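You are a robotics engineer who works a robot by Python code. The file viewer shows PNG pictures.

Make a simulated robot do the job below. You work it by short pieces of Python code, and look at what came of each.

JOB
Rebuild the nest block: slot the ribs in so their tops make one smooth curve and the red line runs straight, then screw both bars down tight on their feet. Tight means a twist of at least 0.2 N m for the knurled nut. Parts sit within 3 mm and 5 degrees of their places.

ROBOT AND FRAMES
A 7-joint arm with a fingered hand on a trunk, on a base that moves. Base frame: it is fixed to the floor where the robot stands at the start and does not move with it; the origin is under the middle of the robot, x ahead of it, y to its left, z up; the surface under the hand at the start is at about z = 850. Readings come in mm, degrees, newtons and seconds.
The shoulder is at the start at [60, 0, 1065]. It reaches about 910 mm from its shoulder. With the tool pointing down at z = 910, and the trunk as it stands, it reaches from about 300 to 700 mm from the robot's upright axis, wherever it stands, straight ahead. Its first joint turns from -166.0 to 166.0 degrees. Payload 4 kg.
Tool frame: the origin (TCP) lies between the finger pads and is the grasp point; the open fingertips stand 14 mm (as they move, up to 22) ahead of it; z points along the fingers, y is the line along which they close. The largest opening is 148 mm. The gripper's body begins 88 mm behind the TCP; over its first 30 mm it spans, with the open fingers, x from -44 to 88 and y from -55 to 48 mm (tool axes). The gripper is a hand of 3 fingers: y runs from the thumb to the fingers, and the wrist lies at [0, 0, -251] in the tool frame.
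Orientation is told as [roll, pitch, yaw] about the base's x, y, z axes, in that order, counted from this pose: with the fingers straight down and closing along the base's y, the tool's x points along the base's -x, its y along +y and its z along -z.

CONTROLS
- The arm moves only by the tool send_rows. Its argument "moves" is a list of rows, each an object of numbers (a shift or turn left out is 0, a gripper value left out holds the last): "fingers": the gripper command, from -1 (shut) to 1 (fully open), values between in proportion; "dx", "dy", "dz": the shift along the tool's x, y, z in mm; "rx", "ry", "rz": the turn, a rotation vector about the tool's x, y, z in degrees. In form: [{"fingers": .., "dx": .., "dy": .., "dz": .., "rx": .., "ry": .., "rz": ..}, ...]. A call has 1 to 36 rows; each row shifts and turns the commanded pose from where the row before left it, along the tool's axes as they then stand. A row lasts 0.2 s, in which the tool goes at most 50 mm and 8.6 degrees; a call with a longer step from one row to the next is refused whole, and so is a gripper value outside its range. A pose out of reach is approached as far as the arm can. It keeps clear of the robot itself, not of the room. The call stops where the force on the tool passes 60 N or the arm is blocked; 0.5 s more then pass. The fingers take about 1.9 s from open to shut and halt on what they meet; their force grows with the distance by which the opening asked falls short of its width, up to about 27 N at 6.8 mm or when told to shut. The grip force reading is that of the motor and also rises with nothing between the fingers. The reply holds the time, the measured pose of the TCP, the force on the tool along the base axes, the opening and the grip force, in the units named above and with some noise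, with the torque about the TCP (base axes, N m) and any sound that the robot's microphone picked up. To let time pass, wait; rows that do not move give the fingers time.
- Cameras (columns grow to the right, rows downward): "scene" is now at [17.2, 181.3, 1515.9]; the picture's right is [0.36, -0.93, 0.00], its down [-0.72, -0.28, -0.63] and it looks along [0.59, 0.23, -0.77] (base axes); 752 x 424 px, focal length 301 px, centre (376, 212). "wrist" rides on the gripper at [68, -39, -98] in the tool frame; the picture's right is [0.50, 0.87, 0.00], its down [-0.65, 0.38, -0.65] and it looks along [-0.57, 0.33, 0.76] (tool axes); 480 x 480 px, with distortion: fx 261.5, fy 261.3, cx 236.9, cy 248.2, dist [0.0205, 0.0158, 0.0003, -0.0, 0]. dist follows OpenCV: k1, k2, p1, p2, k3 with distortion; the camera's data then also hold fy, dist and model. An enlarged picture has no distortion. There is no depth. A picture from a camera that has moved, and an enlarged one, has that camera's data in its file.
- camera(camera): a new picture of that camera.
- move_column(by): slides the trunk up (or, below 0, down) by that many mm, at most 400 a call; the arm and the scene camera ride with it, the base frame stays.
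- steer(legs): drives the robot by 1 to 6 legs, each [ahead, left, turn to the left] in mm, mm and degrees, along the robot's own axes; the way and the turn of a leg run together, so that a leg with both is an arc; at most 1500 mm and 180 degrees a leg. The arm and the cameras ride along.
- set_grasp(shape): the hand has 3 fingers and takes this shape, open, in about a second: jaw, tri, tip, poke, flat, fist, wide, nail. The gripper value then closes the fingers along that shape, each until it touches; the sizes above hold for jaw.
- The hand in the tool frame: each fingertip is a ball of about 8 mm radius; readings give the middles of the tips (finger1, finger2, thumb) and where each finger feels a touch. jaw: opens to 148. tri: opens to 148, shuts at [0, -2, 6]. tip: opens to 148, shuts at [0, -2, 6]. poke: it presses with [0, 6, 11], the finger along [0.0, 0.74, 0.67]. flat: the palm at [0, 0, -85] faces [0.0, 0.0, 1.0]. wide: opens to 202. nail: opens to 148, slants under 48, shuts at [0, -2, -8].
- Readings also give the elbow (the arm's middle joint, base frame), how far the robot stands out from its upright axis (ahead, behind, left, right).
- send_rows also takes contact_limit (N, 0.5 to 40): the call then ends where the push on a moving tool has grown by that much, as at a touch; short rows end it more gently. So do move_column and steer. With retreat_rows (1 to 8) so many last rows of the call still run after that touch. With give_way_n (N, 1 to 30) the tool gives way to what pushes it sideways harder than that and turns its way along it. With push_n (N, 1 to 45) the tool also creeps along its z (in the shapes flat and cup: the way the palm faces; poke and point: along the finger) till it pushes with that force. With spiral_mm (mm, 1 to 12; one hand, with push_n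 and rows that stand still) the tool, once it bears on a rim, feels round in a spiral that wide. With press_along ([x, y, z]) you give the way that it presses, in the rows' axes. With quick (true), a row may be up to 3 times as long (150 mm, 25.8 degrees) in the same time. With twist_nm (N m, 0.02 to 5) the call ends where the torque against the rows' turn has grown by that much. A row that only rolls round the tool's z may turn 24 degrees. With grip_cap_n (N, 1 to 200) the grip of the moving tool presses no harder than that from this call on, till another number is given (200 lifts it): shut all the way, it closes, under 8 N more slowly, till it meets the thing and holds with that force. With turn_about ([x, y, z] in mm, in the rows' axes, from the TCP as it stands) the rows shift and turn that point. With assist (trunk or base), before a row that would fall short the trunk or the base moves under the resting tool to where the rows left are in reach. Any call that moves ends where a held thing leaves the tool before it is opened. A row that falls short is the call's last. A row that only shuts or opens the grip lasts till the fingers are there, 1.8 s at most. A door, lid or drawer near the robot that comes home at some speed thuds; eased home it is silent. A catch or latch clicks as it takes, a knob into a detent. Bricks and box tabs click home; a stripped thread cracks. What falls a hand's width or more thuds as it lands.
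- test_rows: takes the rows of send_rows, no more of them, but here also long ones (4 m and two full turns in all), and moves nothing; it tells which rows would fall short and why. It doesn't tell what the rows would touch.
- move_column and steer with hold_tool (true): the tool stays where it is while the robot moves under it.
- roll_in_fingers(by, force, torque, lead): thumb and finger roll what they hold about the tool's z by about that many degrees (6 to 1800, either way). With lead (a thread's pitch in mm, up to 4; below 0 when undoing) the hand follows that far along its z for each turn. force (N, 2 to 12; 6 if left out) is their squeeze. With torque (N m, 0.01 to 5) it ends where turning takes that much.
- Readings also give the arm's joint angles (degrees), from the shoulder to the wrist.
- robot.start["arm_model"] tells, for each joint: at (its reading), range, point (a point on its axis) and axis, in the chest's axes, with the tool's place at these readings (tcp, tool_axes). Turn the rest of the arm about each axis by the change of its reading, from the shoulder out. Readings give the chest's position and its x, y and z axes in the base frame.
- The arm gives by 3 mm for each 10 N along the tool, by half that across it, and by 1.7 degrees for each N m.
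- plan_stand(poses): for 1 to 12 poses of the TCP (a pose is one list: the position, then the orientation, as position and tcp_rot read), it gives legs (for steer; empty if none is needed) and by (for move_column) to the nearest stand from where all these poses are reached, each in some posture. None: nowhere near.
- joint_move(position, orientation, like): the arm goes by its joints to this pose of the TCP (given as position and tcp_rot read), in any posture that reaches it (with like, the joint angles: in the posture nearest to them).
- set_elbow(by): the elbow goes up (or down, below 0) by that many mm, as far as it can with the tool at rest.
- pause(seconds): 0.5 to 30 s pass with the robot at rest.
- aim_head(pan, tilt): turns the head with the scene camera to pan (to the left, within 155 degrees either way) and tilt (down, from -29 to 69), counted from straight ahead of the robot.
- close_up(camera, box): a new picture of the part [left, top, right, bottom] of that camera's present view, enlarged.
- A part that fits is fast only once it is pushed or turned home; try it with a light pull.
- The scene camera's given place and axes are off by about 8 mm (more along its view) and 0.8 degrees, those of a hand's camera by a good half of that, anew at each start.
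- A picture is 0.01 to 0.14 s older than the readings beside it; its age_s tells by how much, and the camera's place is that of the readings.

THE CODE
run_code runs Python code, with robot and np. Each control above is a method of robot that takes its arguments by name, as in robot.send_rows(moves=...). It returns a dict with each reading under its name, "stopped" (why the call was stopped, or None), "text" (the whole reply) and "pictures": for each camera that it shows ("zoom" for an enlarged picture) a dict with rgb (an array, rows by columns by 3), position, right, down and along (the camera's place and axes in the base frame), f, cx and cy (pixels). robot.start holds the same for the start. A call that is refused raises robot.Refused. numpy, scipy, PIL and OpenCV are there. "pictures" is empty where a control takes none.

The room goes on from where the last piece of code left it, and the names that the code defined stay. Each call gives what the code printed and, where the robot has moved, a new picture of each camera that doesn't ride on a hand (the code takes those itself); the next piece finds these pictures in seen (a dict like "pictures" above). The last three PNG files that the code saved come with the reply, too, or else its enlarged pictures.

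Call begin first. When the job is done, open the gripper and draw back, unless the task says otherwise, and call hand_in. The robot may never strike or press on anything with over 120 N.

Request:
begin()

```text
The code runs in /workdir/runs/start0.
t: 0.0
position: [356.4, 172.5, 1217.0]
tcp_rot: [-0.1, 0.0, 0.0]
force: [0.8, 0.8, -0.5]
torque: [-0.03, 0.0, -0.01]
opening: 148.1
gripper_force: 0.1
shape: jaw
fingertips: [[70.9, 41.0, 5.7], [-70.9, 41.0, 5.6], [0.3, -81.6, 5.7]]
joint angles: [-40.0, -2.2, -9.4, 86.9, -0.4, 95.2, -59.5]
elbow: [85.4, 10.1, 1405.4]
trunk travel left (down, up): [-500.0, 90.0]
robot x, y, heading: [0.3, 1.6, 0.2]
stands out: [439.0, 285.0, 342.0, 261.0]
chest position: [-0.1, 0.1, 1063.6]
chest axes: [[1.0, 0.0, 0.0], [0.0, 1.0, -0.0001], [0.0, 0.0001, 1.0]]
head pan, tilt: [21.4, 50.7]
at 0 s; pictures: scene
```

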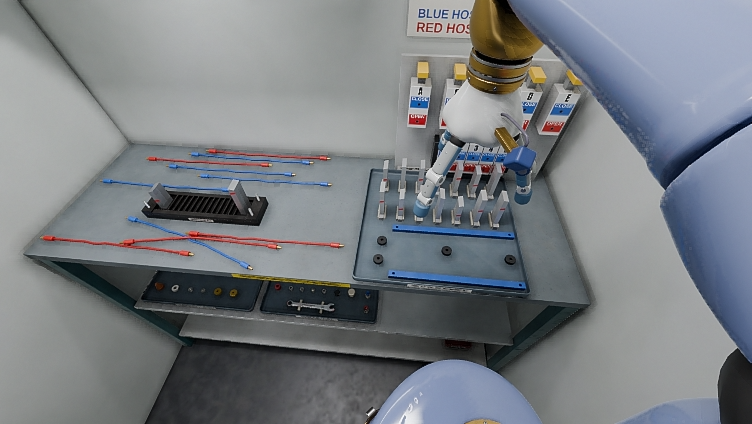

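```python
from PIL import Image
import cv2, json
print(robot.start.keys())
print(robot.start['arm_model'])
def save(p,name): Image.fromarray(np.asarray(p['rgb']).astype(np.uint8)).save(name)
r=robot.close_up(camera='scene',box=[130,160,290,250]); save(r['pictures']['zoom'],'a.png'); print(r['text']); print({k:v for k,v in r['pictures']['zoom'].items() if k!='rgb'}, r['pictures']['zoom']['rgb'].shape)
r=robot.close_up(camera='scene',box=[340,140,560,305]); save(r['pictures']['zoom'],'b.png')
r=robot.camera(camera='wrist'); save(r['pictures']['wrist'],'c.png')
```

```text
dict_keys(['stopped', 'text', 't', 'position', 'tcp_rot', 'force', 'torque', 'opening', 'gripper_force', 'shape', 'fingertips', 'joint angles', 'elbow', 'trunk travel left (down, up)', 'robot x, y, heading', 'stands out', 'chest position', 'chest axes', 'head pan, tilt', 'pictures', 'arm_model'])
{'at': [-40.01, -2.16, -9.41, 86.95, -0.37, 95.17, -59.46], 'range': [[-164.0, 164.0], [-84.0, 118.0], [-147.0, 147.0], [2.0, 147.0], [-164.0, 164.0], [-115.0, 115.0], [-172.0, 172.0]], 'point': [[60.0, -0.1, -161.7], [60.0, -0.1, 0.2], [57.1, -2.6, 101.1], [81.7, 10.3, 337.9], [167.7, 60.8, 383.6], [356.3, 172.2, 403.5], [356.3, 172.2, 333.5]], 'axis': [[0.0, 0.0001, -1.0], [-0.6429, 0.766, 0.0001], [-0.0289, -0.0244, 0.9993], [-0.5091, 0.8607, 0.0063], [0.8575, 0.5065, 0.0904], [-0.5086, 0.861, -0.0002], [0.0003, 0.0, -1.0]], 'slides': [False, False, False, False, False, False, False], 'tcp': [356.3, 172.2, 152.8], 'tool_axes': [[-1.0, -0.0005, -0.0003], [-0.0005, 1.0, 0.0], [0.0003, 0.0, -1.0]]}
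4.70 times; it has an f, cx and cy of its own
{'position': array([  17.2,  181.3, 1515.9]), 'right': array([ 3.65e-01, -9.31e-01,  1.00e-04]), 'down': array([-0.7208, -0.2827, -0.6328]), 'along': array([ 0.5892,  0.2309, -0.7743]), 'f': 1414.8, 'cx': 1156.2, 'cy': 244.9, 'age_s': 0.116} (424, 752, 3)
at 0 s; pictures: a.png, b.png, c.png
```

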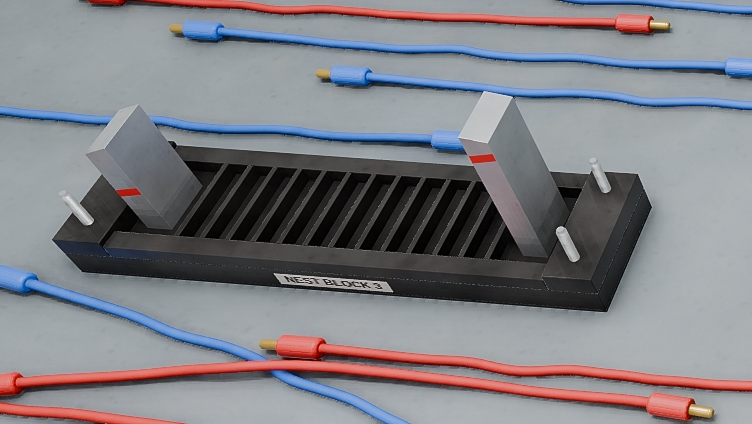

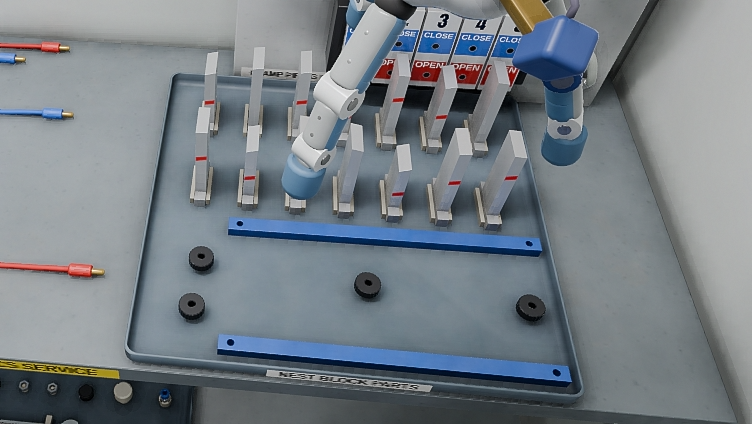

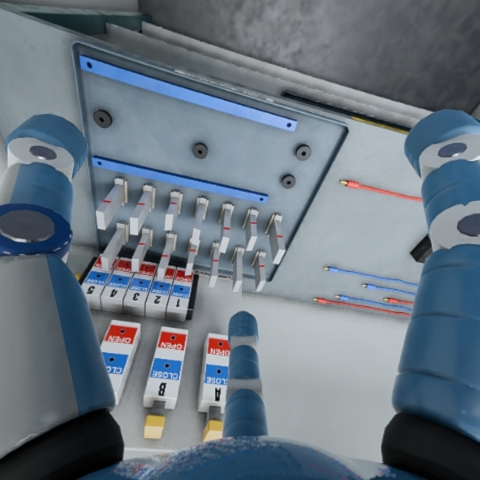

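```python
from scipy.spatial.transform import Rotation as Rot
def ray(p,u,v):
    if 'dist' in p and p['dist'] is not None:
        K=np.array([[p['f'],0,p['cx']],[0,p.get('fy',p['f']),p['cy']],[0,0,1]])
        x,y=cv2.undistortPoints(np.array([[[u,v]]],float),K,np.array(p['dist'],float))[0,0]
    else:
        x=(u-p['cx'])/p['f']; y=(v-p['cy'])/p.get('fy',p['f'])
    d=np.array(p['along'])+x*np.array(p['right'])+y*np.array(p['down'])
    return np.array(p['position'],float), d/np.linalg.norm(d)
def onz(p,u,v,z):
    o,d=ray(p,u,v); return o+d*(z-o[2])/d[2]
def proj(p,P):
    q=np.asarray(P,float)-np.array(p['position'])
    z=q@np.array(p['along']); x=q@np.array(p['right'])/z; y=q@np.array(p['down'])/z
    if 'dist' in p and p['dist'] is not None:
        k1,k2,p1,p2,k3=p['dist']; r2=x*x+y*y; s=1+k1*r2+k2*r2*r2
        x,y=x*s+2*p1*x*y+p2*(r2+2*x*x), y*s+p1*(r2+2*y*y)+2*p2*x*y
    return np.stack([p['cx']+p['f']*x,p['cy']+p.get('fy',p['f'])*y],-1)
p0=robot.start['pictures']['scene']
for n,(u,v) in dict(blkFL=(146,217),blkFR=(259,226),blkBR=(267,210),trayFL=(353,279),trayFR=(529,296),trayBL=(372,168),rib1=(381,221),rib7=(495,229),rib8=(385,192),tabFL=(25,254),tabFR=(590,305),tabBL=(130,143)).items():
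    print(n,onz(p0,u,v,850).round())
r=robot.close_up(camera='scene',box=[370,150,450,230]); save(r['pictures']['zoom'],'a.png'); print(r['pictures']['zoom']['rgb'].shape)
r=robot.close_up(camera='scene',box=[440,150,520,235]); save(r['pictures']['zoom'],'b.png')
r=robot.close_up(camera='wrist',box=[90,165,290,300]); save(r['pictures']['zoom'],'c.png');print(r['pictures']['zoom']['rgb'].shape)
print({k:v for k,v in robot.camera(camera='wrist')['pictures']['wrist'].items() if k!='rgb'})
```

```text
blkFL [270. 977. 850.]
blkFR [360. 662. 850.]
blkBR [417. 674. 850.]
trayFL [309. 355. 850.]
trayFR [419. -44. 850.]
trayBL [691. 459. 850.]
rib1 [499. 355. 850.]
rib7 [587.  55. 850.]
rib8 [606. 383. 850.]
tabFL [  66. 1167.  850.]
tabFR [ 447. -175.  850.]
tabBL [ 500. 1299.  850.]
(424, 752, 3)
(480, 480, 3)
{'position': array([ 288.3,  132.7, 1315.8]), 'right': array([-0.501 ,  0.8655, -0.0014]), 'down': array([0.6542, 0.3797, 0.6542]), 'along': array([ 0.5667,  0.3268, -0.7563]), 'f': 261.5, 'cx': 236.9, 'cy': 248.2, 'fy': 261.3, 'dist': array([ 0.0205,  0.0158,  0.0003, -0.    ,  0.    ]), 'model': 'radial', 'age_s': 0.108}
at 0 s; pictures: a.png, b.png, c.png
```

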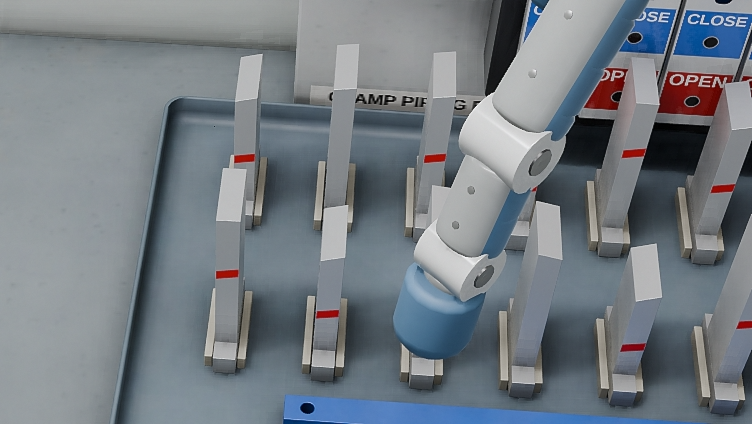

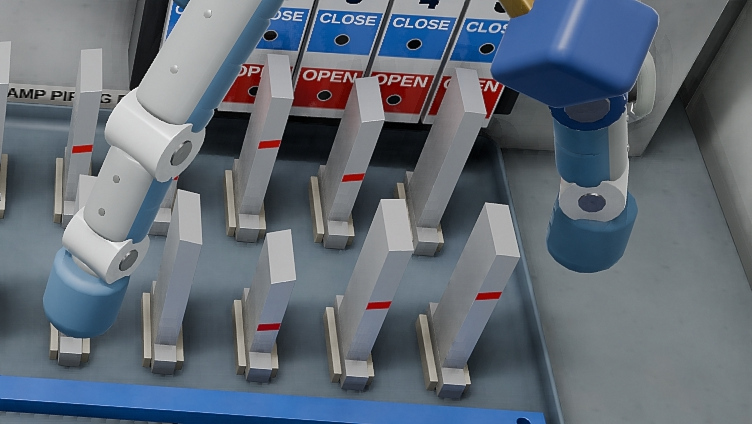

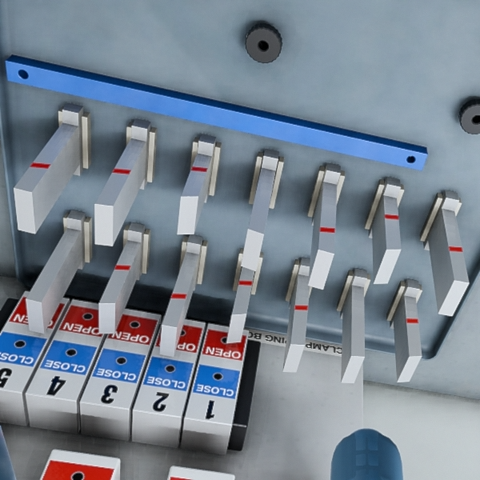

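```python
for sh in ['jaw','tip','nail','tri']:
    r=robot.set_grasp(shape=sh)
    print(sh,r['t'],r['opening'],r['fingertips'])
    for f in [0.3,0,-0.3,-0.5,-0.7,-0.85,-1]:
        r=robot.send_rows(moves=[{'fingers':f}])
        print('  ',f,r['t'],r['opening'],r['fingertips'],r['gripper_force'])
print(r['text'])
import time
```

```text
jaw 0.9 148.1 [[70.9, 41.0, 5.7], [-70.9, 41.0, 5.6], [0.3, -81.6, 5.7]]
   0.3 2.6 95.1 [[48.4, 28.3, 5.8], [-48.3, 27.8, 6.4], [-0.1, -55.3, 5.7]] 0.1
   0 3.8 72.9 [[38.9, 22.3, 5.6], [-38.6, 21.7, 6.1], [-0.3, -45.4, 5.4]] 0.1
   -0.3 4.8 47.9 [[25.8, 15.1, 5.5], [-25.6, 15.3, 5.3], [-0.2, -32.0, 6.0]] 0.2
   -0.5 6.0 36.9 [[22.1, 11.7, 5.3], [-21.6, 12.1, 5.2], [0.7, -26.0, 5.1]] 0.0
   -0.7 7.2 21.3 [[15.5, 8.2, 6.1], [-15.4, 8.8, 5.8], [0.1, -18.6, 6.0]] 0.0
   -0.85 8.3 10.3 [[6.4, 4.0, 4.0], [-7.1, 3.6, 4.7], [-0.3, -10.4, 4.1]] 0.0
   -1 9.4 0.2 [[5.1, 3.2, 4.1], [-5.7, 2.9, 4.9], [0.7, -4.2, 5.3]] 27.2
tip 10.3 136.7 [[65.7, 37.3, 8.3], [-66.2, 37.6, 7.4], [0.0, -75.3, 7.2]]
   0.3 12.0 97.2 [[48.1, 28.8, 5.9], [-48.3, 28.0, 5.8], [0.1, -57.4, 5.5]] 0.1
   0 13.1 73.4 [[38.6, 22.2, 6.1], [-39.2, 22.4, 6.2], [0.3, -44.8, 5.7]] 0.0
   -0.3 14.4 52.2 [[29.1, 17.9, 5.4], [-29.9, 17.4, 5.9], [0.2, -34.0, 6.2]] 0.0
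   -0.5 15.5 34.9 [[14.7, 8.9, 3.2], [-15.2, 8.4, 3.4], [0.1, -21.9, 3.6]] 0.1
   -0.7 16.8 20.8 [[13.3, 7.9, 5.3], [-14.2, 8.0, 5.9], [-0.5, -18.4, 5.7]] 0.1
   -0.85 17.9 11.4 [[10.6, 5.6, 5.3], [-10.9, 6.0, 4.8], [0.6, -13.5, 6.1]] 0.0
   -1 19.0 0.0 [[5.4, 3.3, 6.1], [-5.2, 2.9, 6.2], [0.8, -5.4, 6.4]] 27.3
nail 19.9 136.3 [[65.4, 37.7, 8.4], [-65.1, 37.6, 7.7], [-0.2, -77.0, 7.9]]
   0.3 21.5 95.6 [[47.8, 27.7, 6.0], [-48.2, 28.7, 5.3], [-0.2, -56.9, 5.9]] 0.1
   0 22.7 71.7 [[36.1, 20.5, 6.0], [-35.7, 20.6, 5.7], [-0.5, -43.8, 5.9]] 0.1
   -0.3 24.1 51.1 [[29.2, 17.0, -6.4], [-29.5, 17.3, -6.3], [-0.3, -34.3, -6.6]] 0.0
   -0.5 25.4 37.2 [[22.1, 12.7, -7.8], [-21.7, 13.4, -8.0], [0.4, -25.5, -8.0]] 0.0
   -0.7 26.7 21.2 [[16.2, 8.0, -8.3], [-16.0, 9.4, -7.5], [0.1, -18.6, -8.3]] 0.1
   -0.85 27.9 11.3 [[10.7, 6.8, -8.8], [-10.5, 7.7, -9.0], [-0.5, -13.3, -8.9]] 0.1
   -1 29.0 0.0 [[4.7, 4.1, -9.2], [-5.7, 2.7, -8.9], [0.4, -4.8, -9.1]] 26.9
tri 29.9 144.2 [[64.5, 36.6, 8.1], [-67.7, 38.7, 6.0], [-0.8, -79.1, 7.5]]
   0.3 31.5 92.1 [[43.7, 26.5, 6.4], [-43.7, 26.1, 5.8], [-0.5, -54.4, 5.6]] 0.0
   0 33.0 72.9 [[38.0, 23.0, 5.3], [-38.5, 23.5, 5.5], [-0.4, -45.0, 6.3]] 0.1
   -0.3 34.3 52.5 [[29.6, 17.0, 5.9], [-27.9, 16.1, 5.2], [0.1, -33.4, 6.3]] 0.1
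   -0.5 35.7 35.8 [[22.3, 13.7, 5.8], [-22.5, 12.8, 6.5], [-0.2, -26.9, 6.9]] 0.0
   -0.7 36.9 22.5 [[16.2, 9.3, 4.9], [-16.4, 8.7, 5.1], [0.4, -19.2, 6.9]] 0.1
   -0.85 38.2 11.6 [[10.4, 6.0, 5.1], [-11.2, 5.8, 5.0], [-0.1, -12.6, 6.2]] 0.2
   -1 39.1 0.0 [[6.0, 4.5, 5.5], [-5.8, 3.8, 7.4], [0.1, -7.4, 6.4]] 26.6
t: 39.1
position: [356.5, 172.5, 1217.0]
tcp_rot: [-0.1, 0.0, 0.0]
force: [-0.7, 0.3, -0.6]
mean force: [0.0, 0.06, -0.03]
torque: [0.05, 0.0, -0.01]
opening: 0.0
gripper_force: 26.6
shape: tri
fingertips: [[6.0, 4.5, 5.5], [-5.8, 3.8, 7.4], [0.1, -7.4, 6.4]]
joint angles: [-40.0, -2.2, -9.4, 86.9, -0.4, 95.2, -59.5]
elbow: [85.4, 10.1, 1405.4]
joints allow a turn about the tool's z of: [230.0, -110.0]
trunk travel left (down, up): [-500.0, 90.0]
robot x, y, heading: [0.3, 1.6, 0.2]
stands out: [408.0, 285.0, 342.0, 261.0]
chest position: [-0.1, 0.1, 1063.6]
chest axes: [[1.0, 0.0, 0.0], [0.0, 1.0, -0.0001], [0.0, 0.0001, 1.0]]
head pan, tilt: [21.4, 50.7]
at 39 s; pictures: scene
```

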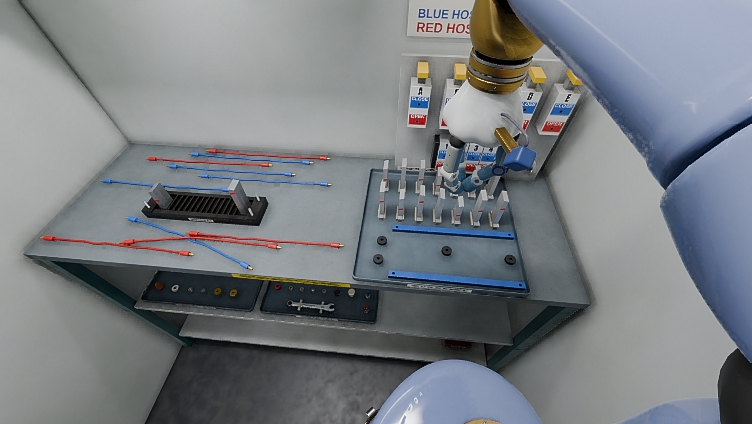

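```python
import pickle, os
R0=np.diag([-1.,1,-1])
def Rof(rpy): return Rot.from_euler('xyz',rpy,degrees=True).as_matrix()@R0
def rpyof(R): return Rot.from_matrix(R@R0.T).as_euler('xyz',degrees=True)
S={'last':None}
def upd(r): S['last']=r; return r
def state():
    return upd(robot.send_rows(moves=[{}]))
def pose(r=None):
    r=r or S['last']; return np.array(r['position'],float), Rof(r['tcp_rot'])
def rows_to(P0,Ra,P1,Rb,step=40,astep=8,n=None):
    rv=Rot.from_matrix(Ra.T@Rb).as_rotvec(); ang=np.degrees(np.linalg.norm(rv))
    if n is None: n=max(1,int(np.ceil(max(np.linalg.norm(P1-P0)/step,ang/astep))))
    rows=[]; R=Ra.copy(); dR=Rot.from_rotvec(rv/n).as_matrix()
    for i in range(n):
        d=R.T@((P1-P0)/n); a=np.degrees(rv/n)
        rows.append(dict(dx=float(d[0]),dy=float(d[1]),dz=float(d[2]),rx=float(a[0]),ry=float(a[1]),rz=float(a[2])))
        R=R@dR
    return rows
def brief(r=None):
    r=r or S['last']
    print('t',r['t'],'pos',r['position'],'rot',r['tcp_rot'],'F',r.get('mean force',r['force']),'open',r['opening'],'gf',r['gripper_force'],'stop',r['stopped'])
def goto(P,R=None,step=40,astep=8,check=True,**kw):
    P0,Ra=pose()
    if R is None: R=Ra
    elif np.shape(R)==(3,): R=Rof(R)
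    rows=rows_to(P0,Ra,np.array(P,float),R,step,astep)
    for i in range(0,len(rows),36):
        r=upd(robot.send_rows(moves=rows[i:i+36],**kw))
        if r['stopped']:
            print('STOPPED',r['stopped']); break
    return r
def test(P,R=None):
    P0,Ra=pose()
    if R is None: R=Ra
    elif np.shape(R)==(3,): R=Rof(R)
    rows=rows_to(P0,Ra,np.array(P,float),R,n=12)
    return robot.test_rows(moves=rows)['text']
r=state()
print(test([430,200,1050],[0,0,-14.2]))
r=goto([430,200,1080],[0,0,-14.2]); brief()
r=robot.send_rows(moves=[{'fingers':1}])
r=robot.camera(camera='wrist'); save(r['pictures']['wrist'],'a.png'); print(r.keys()); print(r['text'])
```

```text
every row is in reach
fingertips at the last pose, as now bent (base frame): [[426.0, 205.0, 1046.0], [436.0, 203.0, 1045.0], [429.0, 195.0, 1046.0]]
t 40.9 pos [430.9, 200.4, 1080.2] rot [-0.1, 0.0, -14.3] F [-0.6, 0.0, -0.4] open 0.0 gf 26.9 stop None
dict_keys(['stopped', 'text', 'taken', 'pictures'])
taken
at 42 s; pictures: scene, a.png
```

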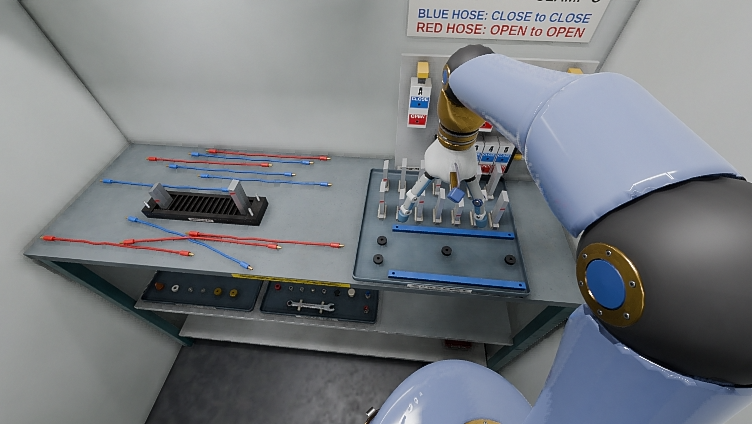

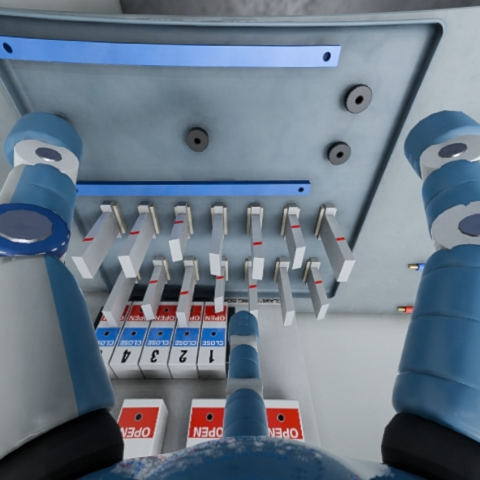

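```python
TH=15.8
def Rz(a): return Rot.from_euler('z',a,degrees=True).as_matrix()
def T(u,v,z): return Rz(TH)@np.array([u,v,z],float)
def Ti(P): return np.asarray(P,float)@Rz(TH)
def mosaic(box,cam='wrist',zoom=3):
    W,H=(480,480) if cam=='wrist' else (752,424)
    w,h=W/zoom,H/zoom; l,t,rr,b=box
    nx=max(1,int(np.ceil((rr-l)/(w*0.92)))); ny=max(1,int(np.ceil((b-t)/(h*0.92))))
    xs=np.linspace(l,rr-w,nx) if nx>1 else [np.clip((l+rr-w)/2,0,W-w)]
    ys=np.linspace(t,b-h,ny) if ny>1 else [np.clip((t+b-h)/2,0,H-h)]
    ps=[robot.close_up(camera=cam,box=[float(x),float(y),float(x+w),float(y+h)])['pictures']['zoom'] for y in ys for x in xs]
    f=ps[0]['f']
    x0=min(-p['cx']/p['f'] for p in ps); x1=max((W-p['cx'])/p['f'] for p in ps)
    y0=min(-p['cy']/p['f'] for p in ps); y1=max((H-p['cy'])/p['f'] for p in ps)
    OW,OH=int((x1-x0)*f),int((y1-y0)*f); cx,cy=-x0*f,-y0*f
    acc=np.zeros((OH,OW,3),np.float32); ws=np.zeros((OH,OW),np.float32)
    wm=np.minimum.outer(np.minimum(np.arange(H)+1,H-np.arange(H)),np.minimum(np.arange(W)+1,W-np.arange(W))).astype(np.float32)
    for p in ps:
        s=f/p['f']; M=np.array([[s,0,cx-s*p['cx']],[0,s,cy-s*p['cy']]])
        wi=cv2.warpAffine(wm,M,(OW,OH)); acc+=cv2.warpAffine(p['rgb'].astype(np.float32),M,(OW,OH),flags=cv2.INTER_CUBIC,borderMode=cv2.BORDER_REPLICATE)*wi[...,None]; ws+=wi
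    out=dict(rgb=np.clip(acc/np.maximum(ws,1e-6)[...,None],0,255).astype(np.uint8),f=f,cx=cx,cy=cy)
    for k in ['position','right','down','along']: out[k]=np.mean([p[k] for p in ps],0)
    out['ps']=[{k:v for k,v in p.items() if k!='rgb'} for p in ps]
    return out
def flip(p):
    q=dict(p); H,W=p['rgb'].shape[:2]; q['rgb']=np.ascontiguousarray(p['rgb'][::-1,::-1]); q['cx']=W-1-p['cx']; q['cy']=H-1-p['cy']; q['right']=-np.array(p['right']); q['down']=-np.array(p['down']); q['flipped']=not p.get('flipped',False); return q
t0=time.time()
m=mosaic([60,170,370,335],zoom=4); print(time.time()-t0, m['rgb'].shape)
for p in m['ps']: print(p)
save(flip(m),'a.png')
```

```text
6.942671537399292 (660, 1235, 3)
{'position': array([ 355.6,  176.4, 1179.3]), 'right': array([-0.2736,  0.9619, -0.0025]), 'down': array([0.7278, 0.2087, 0.6533]), 'along': array([ 0.6289,  0.177 , -0.7571]), 'f': 1047.9, 'cx': 703.7, 'cy': 312.5, 'age_s': 0.099}
{'position': array([ 355.6,  176.4, 1179.3]), 'right': array([-0.2736,  0.9619, -0.0025]), 'down': array([0.7278, 0.2087, 0.6533]), 'along': array([ 0.6289,  0.177 , -0.7571]), 'f': 1047.2, 'cx': 327.3, 'cy': 312.7, 'age_s': 0.099}
{'position': array([ 355.6,  176.4, 1179.3]), 'right': array([-0.2736,  0.9619, -0.0025]), 'down': array([0.7278, 0.2087, 0.6533]), 'along': array([ 0.6289,  0.177 , -0.7571]), 'f': 1047.2, 'cx': -51.1, 'cy': 312.7, 'age_s': 0.099}
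{'position': array([ 355.6,  176.4, 1179.3]), 'right': array([-0.2736,  0.9619, -0.0025]), 'down': array([0.7278, 0.2087, 0.6533]), 'along': array([ 0.6289,  0.177 , -0.7571]), 'f': 1048.6, 'cx': 703.7, 'cy': 132.9, 'age_s': 0.099}
{'position': array([ 355.6,  176.4, 1179.3]), 'right': array([-0.2736,  0.9619, -0.0025]), 'down': array([0.7278, 0.2087, 0.6533]), 'along': array([ 0.6289,  0.177 , -0.7571]), 'f': 1047.9, 'cx': 327.3, 'cy': 132.9, 'age_s': 0.099}
{'position': array([ 355.6,  176.4, 1179.3]), 'right': array([-0.2736,  0.9619, -0.0025]), 'down': array([0.7278, 0.2087, 0.6533]), 'along': array([ 0.6289,  0.177 , -0.7571]), 'f': 1047.9, 'cx': -51.2, 'cy': 132.9, 'age_s': 0.099}
at 42 s; pictures: a.png
```

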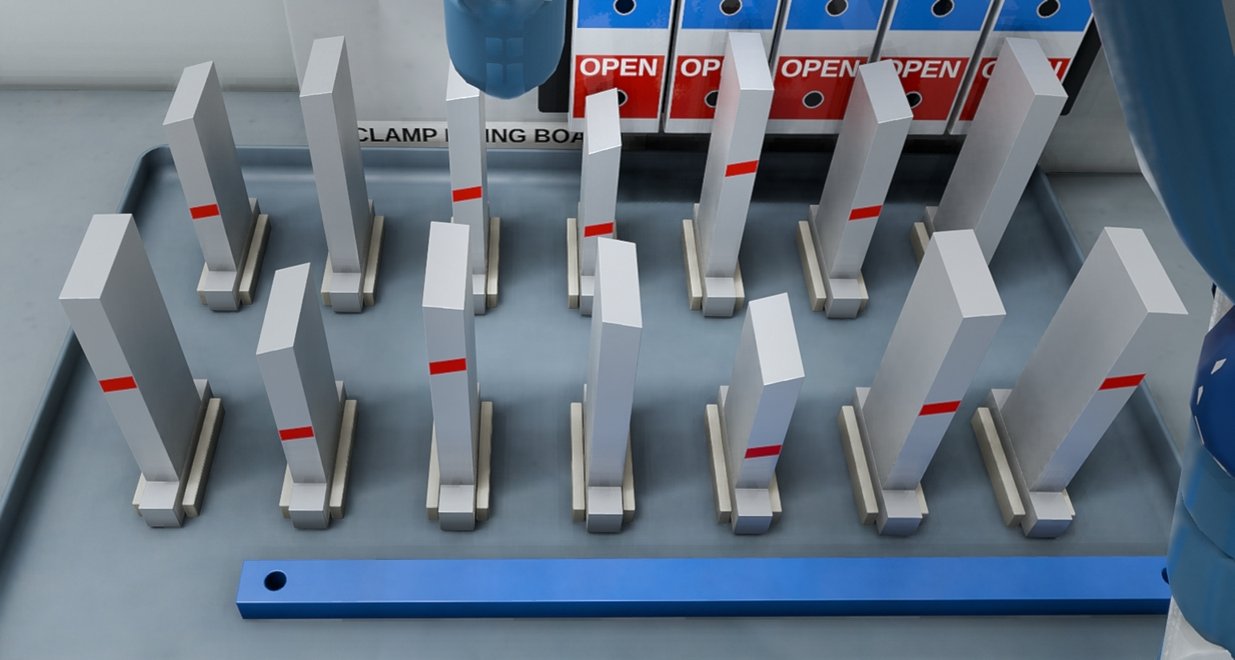

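```python
def Ryaw(a,tilt=0,tdir=0):
    # yaw a relative to table; tilt about horizontal axis so that the fingers point towards table heading tdir
    ax=Rz(TH+tdir)@np.array([0,-1.,0])
    return Rot.from_rotvec(ax*np.radians(tilt)).as_matrix()@Rz(TH+a)@R0
def wristcam():
    return robot.camera(camera='wrist')['pictures']['wrist']
def boxof(pts,p=None,m=10):
    p=p or wristcam(); q=proj(p,np.array(pts)); 
    return [max(0,q[:,0].min()-m),max(0,q[:,1].min()-m),min(480,q[:,0].max()+m),min(480,q[:,1].max()+m)]
views=[m]
mf=flip(m)
for n,(a,b) in dict(f1=(161,527),f7=(1048,537),b1=(222,311),b6=(843,318),barL=(238,617),nr=(600,532)).items(): print(n,Ti(onz(mf,a,b,853)).round(1))
area=[T(u,v,z) for u in (545,700) for v in (215,-120) for z in (855,960)]
for (u,v,z,a,ti,td) in [(450,150,1020,-30,0,0),(450,-50,1020,-30,0,0),(460,40,1020,-30,25,0),(500,220,1040,-70,0,0),(500,-130,1040,10,0,0)]:
    P=T(u,v,z); R=Ryaw(a,ti,td); print(test(P,R).split('\n')[0])
```

```text
f1 [585.9 204.5 853. ]
f7 [ 582.7 -111.9  853. ]
b1 [690.9 203.  853. ]
b6 [687.9 -59.3 853. ]
barL [551.2 170.6 853. ]
nr [584.3  47.5 853. ]
every row is in reach
every row is in reach
every row is in reach
every row is in reach
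every row is in reach
at 42 s; pictures: scene
```

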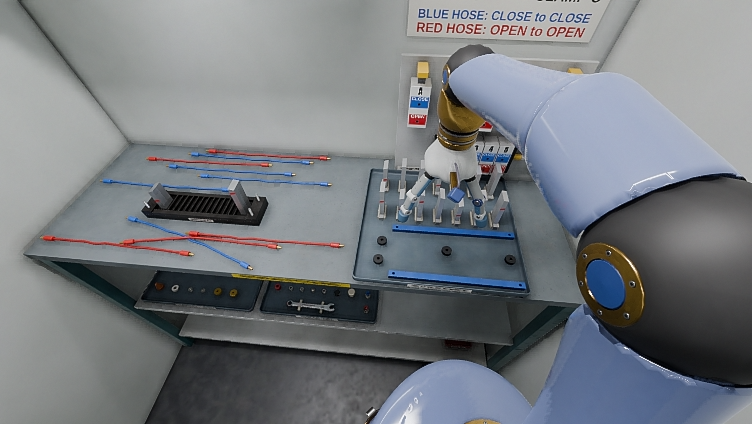

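```python
def onu(p,a,b,u):
    o,d=ray(p,a,b); o=Ti(o); d=Ti(d); return o+d*(u-o[0])/d[0]
print(onu(mf,80,298,596),onu(mf,1165,313,594))
for (u,v,z,a,ti,td) in [(450,150,1020,-30,0,0),(450,-50,1020,-30,0,0),(460,40,1030,-30,25,0),(500,220,1050,-70,0,0),(500,-130,1050,10,0,0)]:
    r=goto(T(u,v,z),Ryaw(a,ti,td)); state(); brief()
    if r['stopped']: break
    mm=mosaic(boxof(area),zoom=3); mm['state']=S['last']; views.append(mm)
for i,n in [(1,'a'),(3,'b'),(4,'c')]: save(flip(views[i]),n+'.png')
```

```text
[596.         201.31648262 961.31231806] [ 594.         -109.4012505   958.39474635]
t 43.6 pos [390.9, 266.0, 1022.4] rot [-0.1, -0.1, -14.2] F [0.04, -0.1, -0.1] open 147.4 gf 0.0 stop None
t 45.3 pos [447.3, 74.8, 1015.2] rot [0.2, 0.0, -14.1] F [-0.26, -0.2, -0.52] open 147.4 gf 0.1 stop None
t 47.2 pos [432.7, 164.3, 1031.7] rot [13.2, -21.4, -16.7] F [-0.1, 0.08, 0.15] open 147.4 gf 0.0 stop None
t 49.1 pos [421.2, 347.6, 1051.3] rot [-0.2, 0.2, -54.4] F [-0.42, -0.77, 0.75] open 147.4 gf 0.0 stop None
t 52.0 pos [516.6, 11.3, 1050.3] rot [-0.1, -0.2, 26.1] F [0.24, 0.35, 0.5] open 147.4 gf 0.1 stop None
at 52 s; pictures: scene, a.png, b.png, c.png
```

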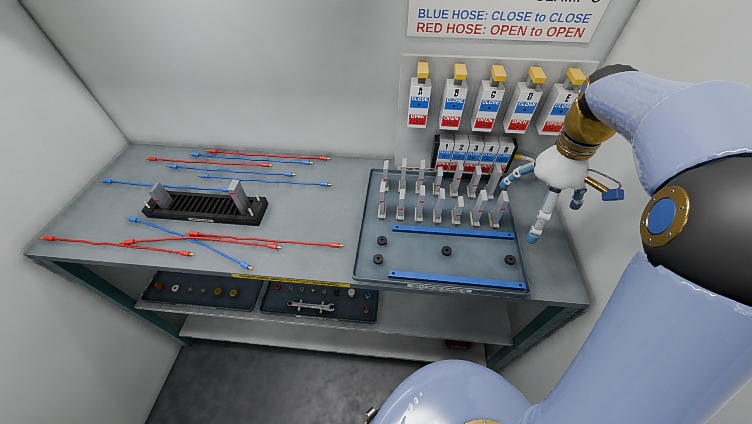

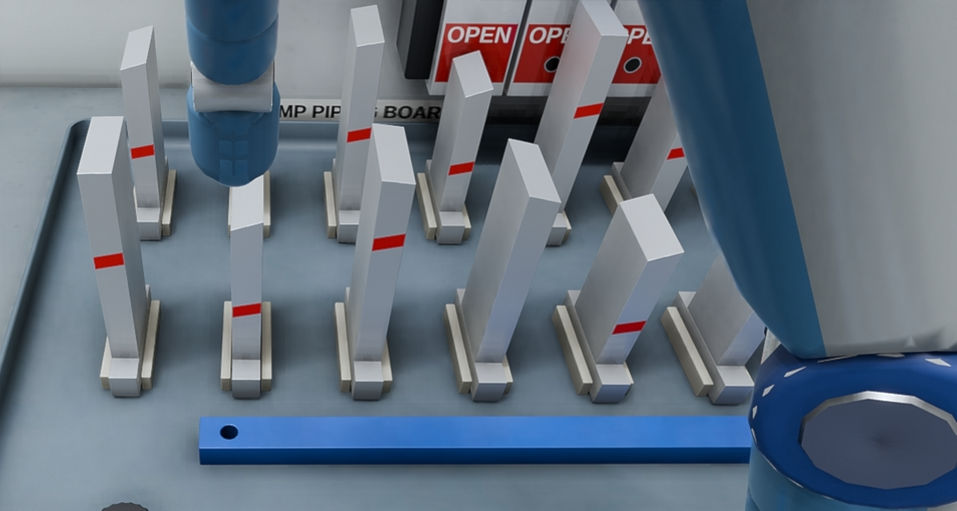

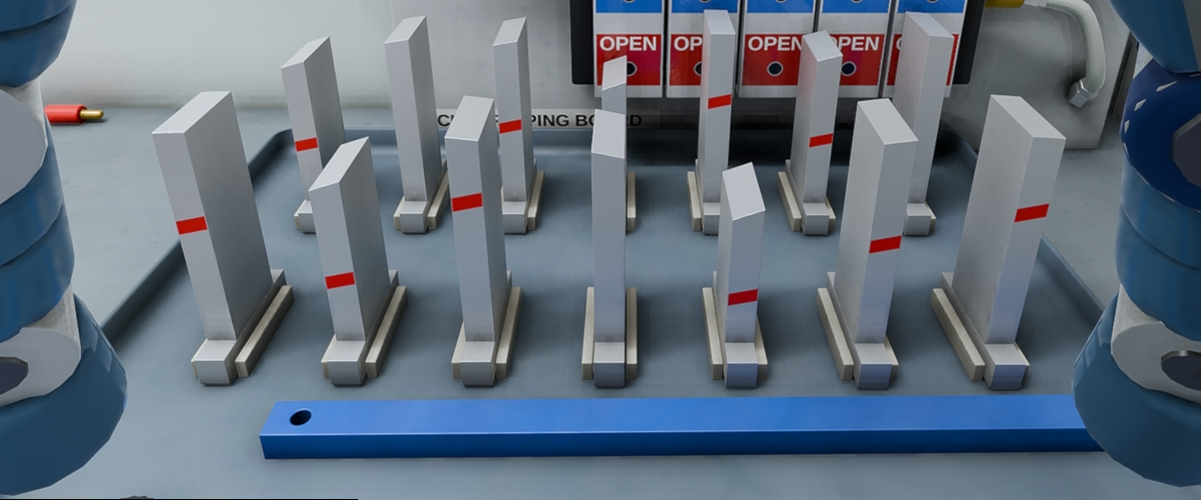

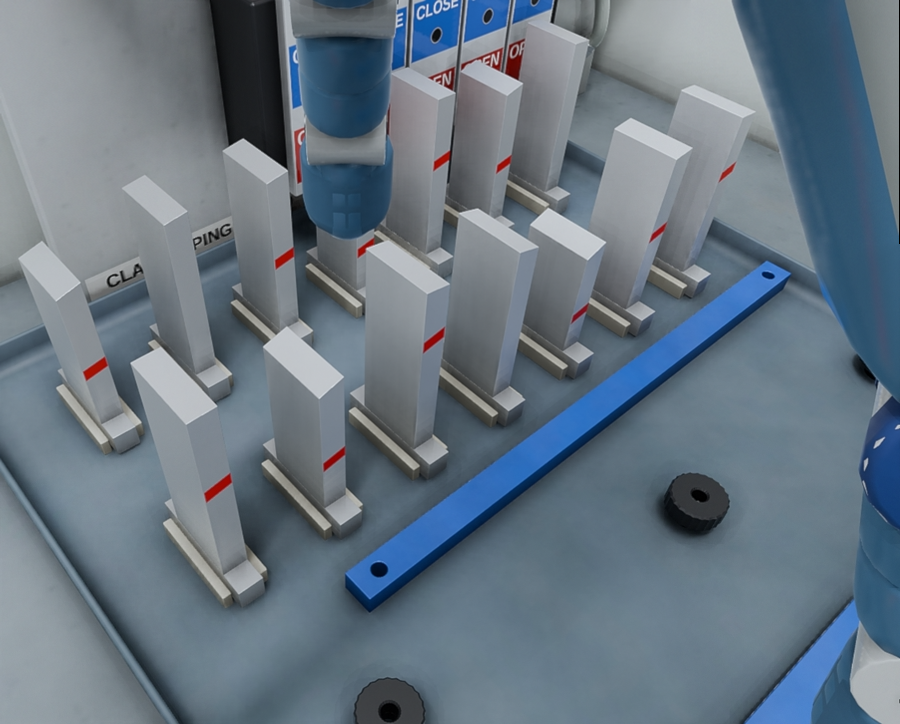

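```python
from scipy import ndimage as ndi
from scipy.optimize import least_squares
def redblobs(p,amin=40):
    im=p['rgb'].astype(float); red=(im[...,0]-np.maximum(im[...,1],im[...,2]))
    lab,n=ndi.label(red>60); out=[]
    for i,sl in enumerate(ndi.find_objects(lab)):
        mk=lab==i+1
        if mk.sum()<amin or mk.sum()>2500: continue
        pk=np.percentile(red[mk],60); md=ndi.binary_dilation(mk,iterations=2); w=np.clip(red/pk,0,1)*md
        y,x=ndi.center_of_mass(w); out.append((x,y,w.sum()))
    return np.array(out)
names=['f1','f2','f3','f5','f6','f7','b1','b3','b4','b5','b6']
px0=[(118,384),(296,433),(447,366),(762,451),(939,408),(1122,381),(204,211),(466,193),(598,229),(741,168),(864,212)]
X0=np.array([T(*onu(mf,a,b,595 if n[0]=='f' else 700)) for n,(a,b) in zip(names,px0)])
print(Ti(X0).round(1))
obs=[]
for vi,vw in enumerate(views):
    bl=redblobs(vw); q=proj(vw,X0)
    for k in range(len(X0)):
        d=np.linalg.norm(bl[:,:2]-q[k],axis=1); j=d.argmin()
        if d[j]<25:
            dist=np.linalg.norm(X0[k]-vw['position'])
            obs.append((vi,k,bl[j,0],bl[j,1],bl[j,2]))
def corr(p,c):
    # c: rotvec(deg, camera frame) + translation (camera frame)
    s=-1 if p.get('flipped') else 1
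    A=np.stack([s*np.array(p['right']),s*np.array(p['down']),p['along']],1); U,_,Vt=np.linalg.svd(A); A=U@Vt
    B=A@Rot.from_rotvec(np.radians(c[:3])).as_matrix()
    q=dict(p); q['right'],q['down'],q['along']=s*B[:,0],s*B[:,1],B[:,2]; q['position']=np.array(p['position'])+A@c[3:6]; return q
def res(x):
    c=x[:6]; X=x[6:].reshape(-1,3); vs=[corr(v,c) for v in views]
    return np.concatenate([np.concatenate([proj(vs[vi],X[k])-[a,b] for vi,k,a,b,_ in obs]),c[:3]/0.5*0.5,c[3:]/4*0.5])
sol=least_squares(res,np.r_[np.zeros(6),X0.ravel()],loss='soft_l1',f_scale=0.5)
print(sol.x[:6]); print(Ti(sol.x[6:].reshape(-1,3)).round(1))
rr=res(sol.x)[:-6].reshape(-1,2)
for o,e in zip(obs,rr): print(o[0],names[o[1]],e.round(1),int(o[4]),end=' | ')
J=sol.jac; print('\n',np.sqrt(np.diag(np.linalg.inv(J.T@J)))[:9]*0.5)
```

```text
[[ 595.   201.4  923.3]
 [ 595.   150.1  897.6]
 [ 595.    98.1  932.5]
 [ 595.    -5.9  888. ]
 [ 595.   -58.6  912.1]
 [ 595.  -111.3  926.1]
 [ 700.   201.2  901.2]
 [ 700.    97.6  910.9]
 [ 700.    45.5  892.2]
 [ 700.    -6.9  923.6]
 [ 700.   -58.8  901.7]]
[-0.33089747 -0.67888416  0.52365975 -0.44199429  1.55919328  3.53196942]
[[ 600.   197.2  923.7]
 [ 598.5  146.   899.3]
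 [ 597.4   94.4  934.3]
 [ 595.2   -8.4  891.8]
 [ 594.1  -60.   916.2]
 [ 593.2 -111.6  929.8]
 [ 704.   195.2  902.6]
 [ 701.4   92.2  913.2]
 [ 700.5   40.8  895.6]
 [ 699.1  -10.9  927.2]
 [ 698.4  -62.1  905. ]]
0 f1 [ 2.4 -2.3] 390 | 0 f2 [ 2.9 -2.3] 319 | 0 f3 [ 3.  -2.4] 408 | 0 f5 [ 2.2 -2.3] 287 | 0 f6 [ 2.  -2.4] 345 | 0 f7 [ 2.1 -2.3] 391 | 0 b1 [ 2.2 -2. ] 294 | 0 b3 [ 2.5 -1.8] 313 | 0 b4 [ 2.1 -1.1] 283 | 0 b5 [ 1.8 -1.4] 341 | 0 b6 [ 2.6 -2.4] 295 | 1 f1 [-1.   0.5] 326 | 1 f2 [-0.2  0.5] 265 | 1 f3 [-0.3  0.4] 344 | 1 f5 [-0.   0.1] 229 | 1 b1 [-0.5 -0.4] 225 | 1 b3 [-0.6 -0.1] 230 | 1 b4 [0.  0.2] 211 | 1 b5 [-0.  -0.2] 264 | 1 b6 [-4.3 -0. ] 126 | 2 f2 [-1.  -0.9] 278 | 2 f3 [-0.6 -1. ] 360 | 2 f5 [-0.1 -0.6] 243 | 2 f6 [ 0.1 -0.5] 306 | 2 f7 [ 0.2 -0.4] 348 | 2 b3 [-0.4 -1.5] 247 | 2 b4 [-0.2 -0.8] 220 | 2 b5 [-0.2 -0.9] 271 | 3 f1 [ 0.3 -0.4] 370 | 3 f2 [0.7 0. ] 323 | 3 f3 [0.6 0.1] 384 | 3 f5 [-0.5  0.1] 299 | 3 f6 [-1.1  0.3] 346 | 3 f7 [-1.6  0.2] 377 | 3 b1 [0.  0.1] 212 | 3 b3 [0.2 0.7] 217 | 3 b5 [-0.7  1.3] 227 | 3 b6 [-0.2  0. ] 213 | 4 f1 [0.1 4.4] 267 | 4 f2 [-0.1  3.7] 169 | 4 f3 [-0.1  4. ] 172 | 4 f5 [0. 3.] 85 | 4 f6 [-0.   3.2] 90 | 4 f7 [-0.1  3.5] 87 | 4 b1 [0.1 2.8] 234 | 4 b3 [0.2 2.8] 173 | 4 b4 [-0.3  2.9] 119 | 4 b5 [0.1 2.9] 140 | 4 b6 [0.8 1.6] 105 | 5 f1 [-0.8 -0. ] 83 | 5 f2 [-0.5  0.5] 87 | 5 f3 [-0.4  0.3] 126 | 5 f5 [-0.3  0.6] 123 | 5 f6 [-0.4  0.4] 191 | 5 f7 [-0.5  0.5] 262 | 5 b1 [-0.5  0.2] 88 | 5 b3 [-0.2  0.5] 130 | 5 b4 [-0.6  0.9] 136 | 5 b5 [-0.1  0.8] 188 | 5 b6 [-0.1  0.1] 195 | 
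 [0.09241619 0.09433361 0.04360276 0.73257007 0.58542108 0.27731771
 0.28018311 0.37564429 0.57934676]
at 52 s; pictures: none, as the robot has not moved
```

```python
for vw in views[1:]:
    P,R=pose(vw['state']); A=np.stack([vw['right'],vw['down'],vw['along']],1)
    print((R.T@(vw['position']-P)).round(2), Rot.from_matrix(R.T@A).as_euler('xyz',degrees=True).round(2), vw['state']['chest position'], vw['state']['robot x, y, heading'])
for i in range(6):
    r=upd(robot.pause(seconds=0.5)); p=wristcam(); print(r['position'],r['tcp_rot'],p['position'],p['along'],r['robot x, y, heading'],r['joint angles'],r['chest position'])
print(r['text'])
```

```text
[ 67.75 -40.77 -97.35] [-40.83  -0.09  59.89] [-0.1, 0.1, 1063.6] [0.3, 1.6, 0.2]
[  69.44  -39.67 -100.14] [-40.92   0.07  60.02] [-0.1, 0.1, 1063.6] [0.3, 1.6, 0.2]
[ 68.68 -39.48 -98.69] [-40.8   -0.13  60.01] [-0.1, 0.1, 1063.6] [0.3, 1.6, 0.2]
[ 68.89 -41.29 -97.12] [-4.082e+01 -5.000e-02  5.996e+01] [-0.0, 0.3, 1063.7] [0.3, 1.6, 0.2]
[ 68.52 -40.27 -98.07] [-40.75   0.1   59.94] [-0.0, -0.0, 1063.7] [0.3, 1.6, 0.2]
[516.5, 11.6, 1050.4] [0.0, -0.1, 26.0] [ 472.2  -54.6 1148.3] [ 0.3661  0.5423 -0.7562] [0.3, 1.6, 0.2] [-2.2, 18.0, -1.1, 91.4, 0.4, 70.5, -114.9] [-0.0, 0.1, 1063.7]
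[516.5, 11.6, 1050.4] [0.0, -0.1, 26.0] [ 472.2  -54.6 1148.2] [ 0.3662  0.5423 -0.7562] [0.3, 1.6, 0.2] [-2.2, 18.0, -1.1, 91.4, 0.4, 70.5, -114.9] [-0.0, 0.1, 1063.7]
[516.5, 11.6, 1050.4] [0.0, -0.1, 26.0] [ 472.2  -54.6 1148.3] [ 0.3662  0.5423 -0.7562] [0.3, 1.6, 0.2] [-2.2, 18.0, -1.1, 91.4, 0.4, 70.5, -114.9] [-0.0, 0.1, 1063.7]
[516.5, 11.6, 1050.4] [0.0, -0.1, 26.0] [ 472.2  -54.6 1148.2] [ 0.3662  0.5423 -0.7562] [0.3, 1.6, 0.2] [-2.2, 18.0, -1.1, 91.4, 0.4, 70.5, -114.9] [-0.0, 0.1, 1063.7]
[516.5, 11.6, 1050.4] [0.0, -0.1, 26.0] [ 472.2  -54.6 1148.2] [ 0.3662  0.5423 -0.7561] [0.3, 1.6, 0.2] [-2.2, 18.0, -1.1, 91.4, 0.4, 70.5, -114.9] [-0.0, 0.1, 1063.7]
[516.5, 11.6, 1050.4] [0.0, -0.1, 26.0] [ 472.2  -54.6 1148.2] [ 0.3661  0.5423 -0.7562] [0.3, 1.6, 0.2] [-2.2, 18.0, -1.1, 91.4, 0.4, 70.5, -114.9] [-0.0, 0.1, 1063.7]
t: 55.1
position: [516.5, 11.6, 1050.4]
tcp_rot: [0.0, -0.1, 26.0]
force: [-0.4, 0.3, -0.6]
mean force: [0.06, -0.07, 0.02]
torque: [0.0, -0.01, -0.01]
opening: 147.4
gripper_force: 0.0
shape: tri
fingertips: [[71.5, 41.9, 6.2], [-70.3, 41.7, 5.6], [0.6, -82.8, 5.5]]
joint angles: [-2.2, 18.0, -1.1, 91.4, 0.4, 70.5, -114.9]
elbow: [199.6, 6.6, 1374.3]
trunk travel left (down, up): [-500.0, 90.0]
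robot x, y, heading: [0.3, 1.6, 0.2]
stands out: [574.0, 285.0, 342.0, 261.0]
chest position: [-0.0, 0.1, 1063.7]
chest axes: [[1.0, 0.0, -0.0001], [0.0, 1.0, -0.0001], [0.0001, 0.0001, 1.0]]
head pan, tilt: [21.4, 50.7]
at 55 s; pictures: scene
```

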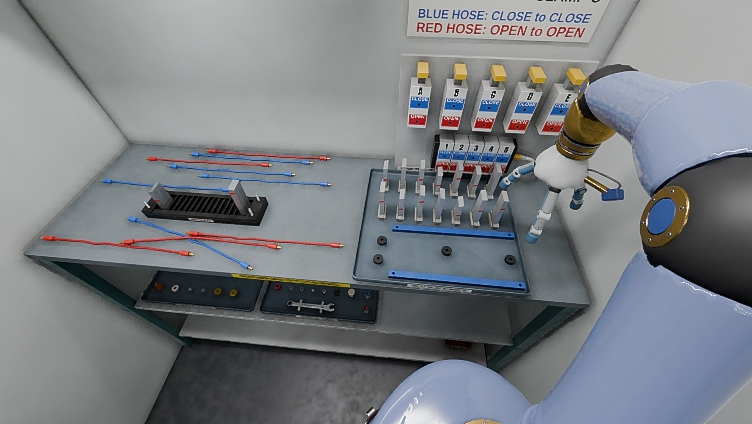

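```python
def settle(s=0.8): return upd(robot.pause(seconds=s))
def go(P,R=None,step=40,astep=8,fine=True,tol=0.3,**kw):
    P=np.array(P,float)
    if R is None: R=pose()[1]
    r=goto(P,R,step,astep,**kw)
    if r['stopped']: return r
    r=settle(0.8)
    if fine:
        for i in range(2):
            P0,Ra=pose(); e=np.linalg.norm(P-P0); ea=np.degrees(Rot.from_matrix(Ra.T@R).magnitude())
            if e<tol and ea<0.2: break
            if e>8 or ea>3: print('FAR OFF',e,ea); break
            goto(P,R); r=settle(0.5)
    return r
views=[]
mm=mosaic(boxof(area),zoom=3); mm['state']=S['last']; views.append(mm)
for (u,v,z,a,ti,td) in [(450,-50,1020,-30,0,0),(460,40,1030,-30,25,0),(450,150,1020,-30,0,0),(500,220,1050,-70,0,0),(540,60,1100,-30,0,0),(420,60,1000,-30,-10,0),(500,60,1060,-30,20,90)]:
    r=go(T(u,v,z),Ryaw(a,ti,td),fine=False); brief(); print(Ti(r['position']).round(1))
    if r['stopped']: break
    mm=mosaic(boxof(area),zoom=3); mm['state']=S['last']; views.append(mm)
X0=sol.x[6:].reshape(-1,3)
def calib():
    global obs,sol
    obs=[]
    for vi,vw in enumerate(views):
        bl=redblobs(vw); q=proj(corr(vw,sol.x[:6]),X0)
        for k in range(len(X0)):
            d=np.linalg.norm(bl[:,:2]-q[k],axis=1); j=d.argmin()
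            if d[j]<12: obs.append((vi,k,bl[j,0],bl[j,1],bl[j,2]))
    sol=least_squares(res,np.r_[np.zeros(6),X0.ravel()],loss='soft_l1',f_scale=0.3)
    print(sol.x[:6]); print(Ti(sol.x[6:].reshape(-1,3)).round(1))
    rr=res(sol.x)[:-6].reshape(-1,2)
    for o,e in zip(obs,rr): print(o[0],names[o[1]],e.round(1),end=' | ')
calib()
```

```text
t 57.4 pos [446.4, 73.4, 1020.7] rot [-0.4, -0.2, -14.5] F [-0.08, -0.05, 0.03] open 147.4 gf 0.2 stop None
[ 449.5  -50.9 1020.7]
t 59.5 pos [432.6, 163.7, 1028.6] rot [13.5, -21.2, -16.6] F [-0.12, -0.19, -0.09] open 147.4 gf 0.0 stop None
[ 460.8   39.7 1028.6]
t 61.5 pos [389.2, 267.8, 1020.5] rot [-0.1, -0.3, -14.3] F [0.2, 0.17, -0.36] open 147.4 gf 0.0 stop None
[ 447.4  151.7 1020.5]
t 63.7 pos [422.4, 347.7, 1049.6] rot [-0.3, 0.0, -54.1] F [0.43, 0.01, -0.09] open 147.4 gf 0.0 stop None
[ 501.1  219.6 1049.6]
t 65.9 pos [503.4, 203.4, 1099.6] rot [0.4, -0.1, -14.2] F [-0.18, -0.02, -0.23] open 147.4 gf 0.1 stop None
[ 539.8   58.6 1099.6]
t 67.9 pos [387.2, 173.1, 999.6] rot [-5.2, 8.6, -14.7] F [0.09, 0.0, 0.24] open 147.4 gf 0.1 stop None
[419.7  61.1 999.6]
t 69.7 pos [465.7, 193.3, 1060.9] rot [17.5, 9.5, -12.4] F [-0.13, 0.12, -0.24] open 147.4 gf 0.2 stop None
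[ 500.7   59.2 1060.9]
[-0.27957992 -0.65269763  0.23958102 -1.54401687 -1.87549633 -0.57371824]
[[ 596.8  198.2  921.2]
 [ 595.7  146.1  896.3]
 [ 594.8   93.9  931.8]
 [ 592.8  -10.5  889.1]
 [ 591.9  -62.6  913.8]
 [ 591.3 -114.7  927.7]
 [ 702.   196.1  900. ]
 [ 700.    91.9  910.7]
 [ 699.3   39.9  892.6]
 [ 698.   -12.4  924.9]
 [ 697.3  -64.5  903.2]]
0 f1 [-0.2  0.4] | 0 f2 [-0.3  0.2] | 0 f3 [-0.4 -0. ] | 0 f5 [-0.  -0.1] | 0 f6 [-0.1 -0.5] | 0 f7 [ 0.  -0.4] | 0 b1 [-0.4  0.4] | 0 b3 [-0.3  0.2] | 0 b4 [-0.4 -0. ] | 0 b5 [-0.1 -0.1] | 0 b6 [-0.2 -0.2] | 1 f2 [-0.4  2. ] | 1 f3 [-0.3  2. ] | 1 f5 [-0.3  1.7] | 1 f6 [-0.1  1.6] | 1 f7 [0.2 1.6] | 1 b3 [-0.3  1.5] | 1 b4 [0.  1.2] | 1 b5 [-0.3  1.4] | 2 f1 [ 1.5 -0.2] | 2 f2 [ 1.1 -0.3] | 2 f3 [ 0.6 -0. ] | 2 f5 [-0.5  0. ] | 2 f6 [-0.7  0.2] | 2 f7 [-0.6  0.2] | 2 b1 [ 0.5 -0. ] | 2 b3 [0.4 0.2] | 2 b5 [-0.1  0.5] | 2 b6 [-0.1  0.2] | 3 f1 [ 1.6 -0.6] | 3 f2 [ 1.6 -0.5] | 3 f3 [ 1.9 -0.7] | 3 f5 [ 1.2 -0.4] | 3 b1 [ 0.9 -0.4] | 3 b3 [ 1.  -0.3] | 3 b4 [ 1.5 -0.4] | 3 b5 [ 1.2 -0.4] | 3 b6 [-5.   1.1] | 4 f1 [-0.1  1.2] | 4 f2 [-0.2  0.8] | 4 f3 [-0.2  0.8] | 4 f5 [-0.   0.2] | 4 f6 [ 0.2 -0. ] | 4 f7 [ 0.5 -0. ] | 4 b1 [-0.2  1.3] | 4 b3 [-0.4  1. ] | 4 b4 [-0.4  0.3] | 4 b5 [-0.1  0.4] | 4 b6 [0.3 0.1] | 5 f1 [-0.9 -0.2] | 5 f2 [-0.8 -0.4] | 5 f3 [-1.1 -0.4] | 5 f5 [-1.3 -0.4] | 5 f6 [-0.9 -0.5] | 5 f7 [ 0.1 -0.3] | 5 b1 [-0.9  0. ] | 5 b3 [-1.  -0.1] | 5 b4 [-0.3 -0. ] | 5 b5 [-1.2 -0.2] | 5 b6 [-0.8 -0.1] | 6 f1 [0.2 0.3] | 6 f2 [0.7 0.3] | 6 f3 [0.8 0.3] | 6 f5 [0.9 0.6] | 6 f6 [1.4 0.4] | 6 b1 [0.3 0. ] | 6 b3 [ 3.  -0.4] | 6 b5 [1.1 0.1] | 6 b6 [ 1.8 -0.1] | 7 f1 [-0.6  0. ] | 7 f2 [-0.1 -0.2] | 7 f3 [-0.1 -0.3] | 7 f5 [ 0.3 -0.2] | 7 f6 [ 0.8 -0.5] | 7 b1 [-0.2 -0.3] | 7 b3 [ 0.  -0.4] | 7 b4 [ 0.5 -0.6]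 | 7 b5 [ 0.2 -0.7] | 7 b6 [ 0.7 -0.9] |
at 70 s; pictures: scene, 186_zoom.png, 187_zoom.png, 188_zoom.png
```

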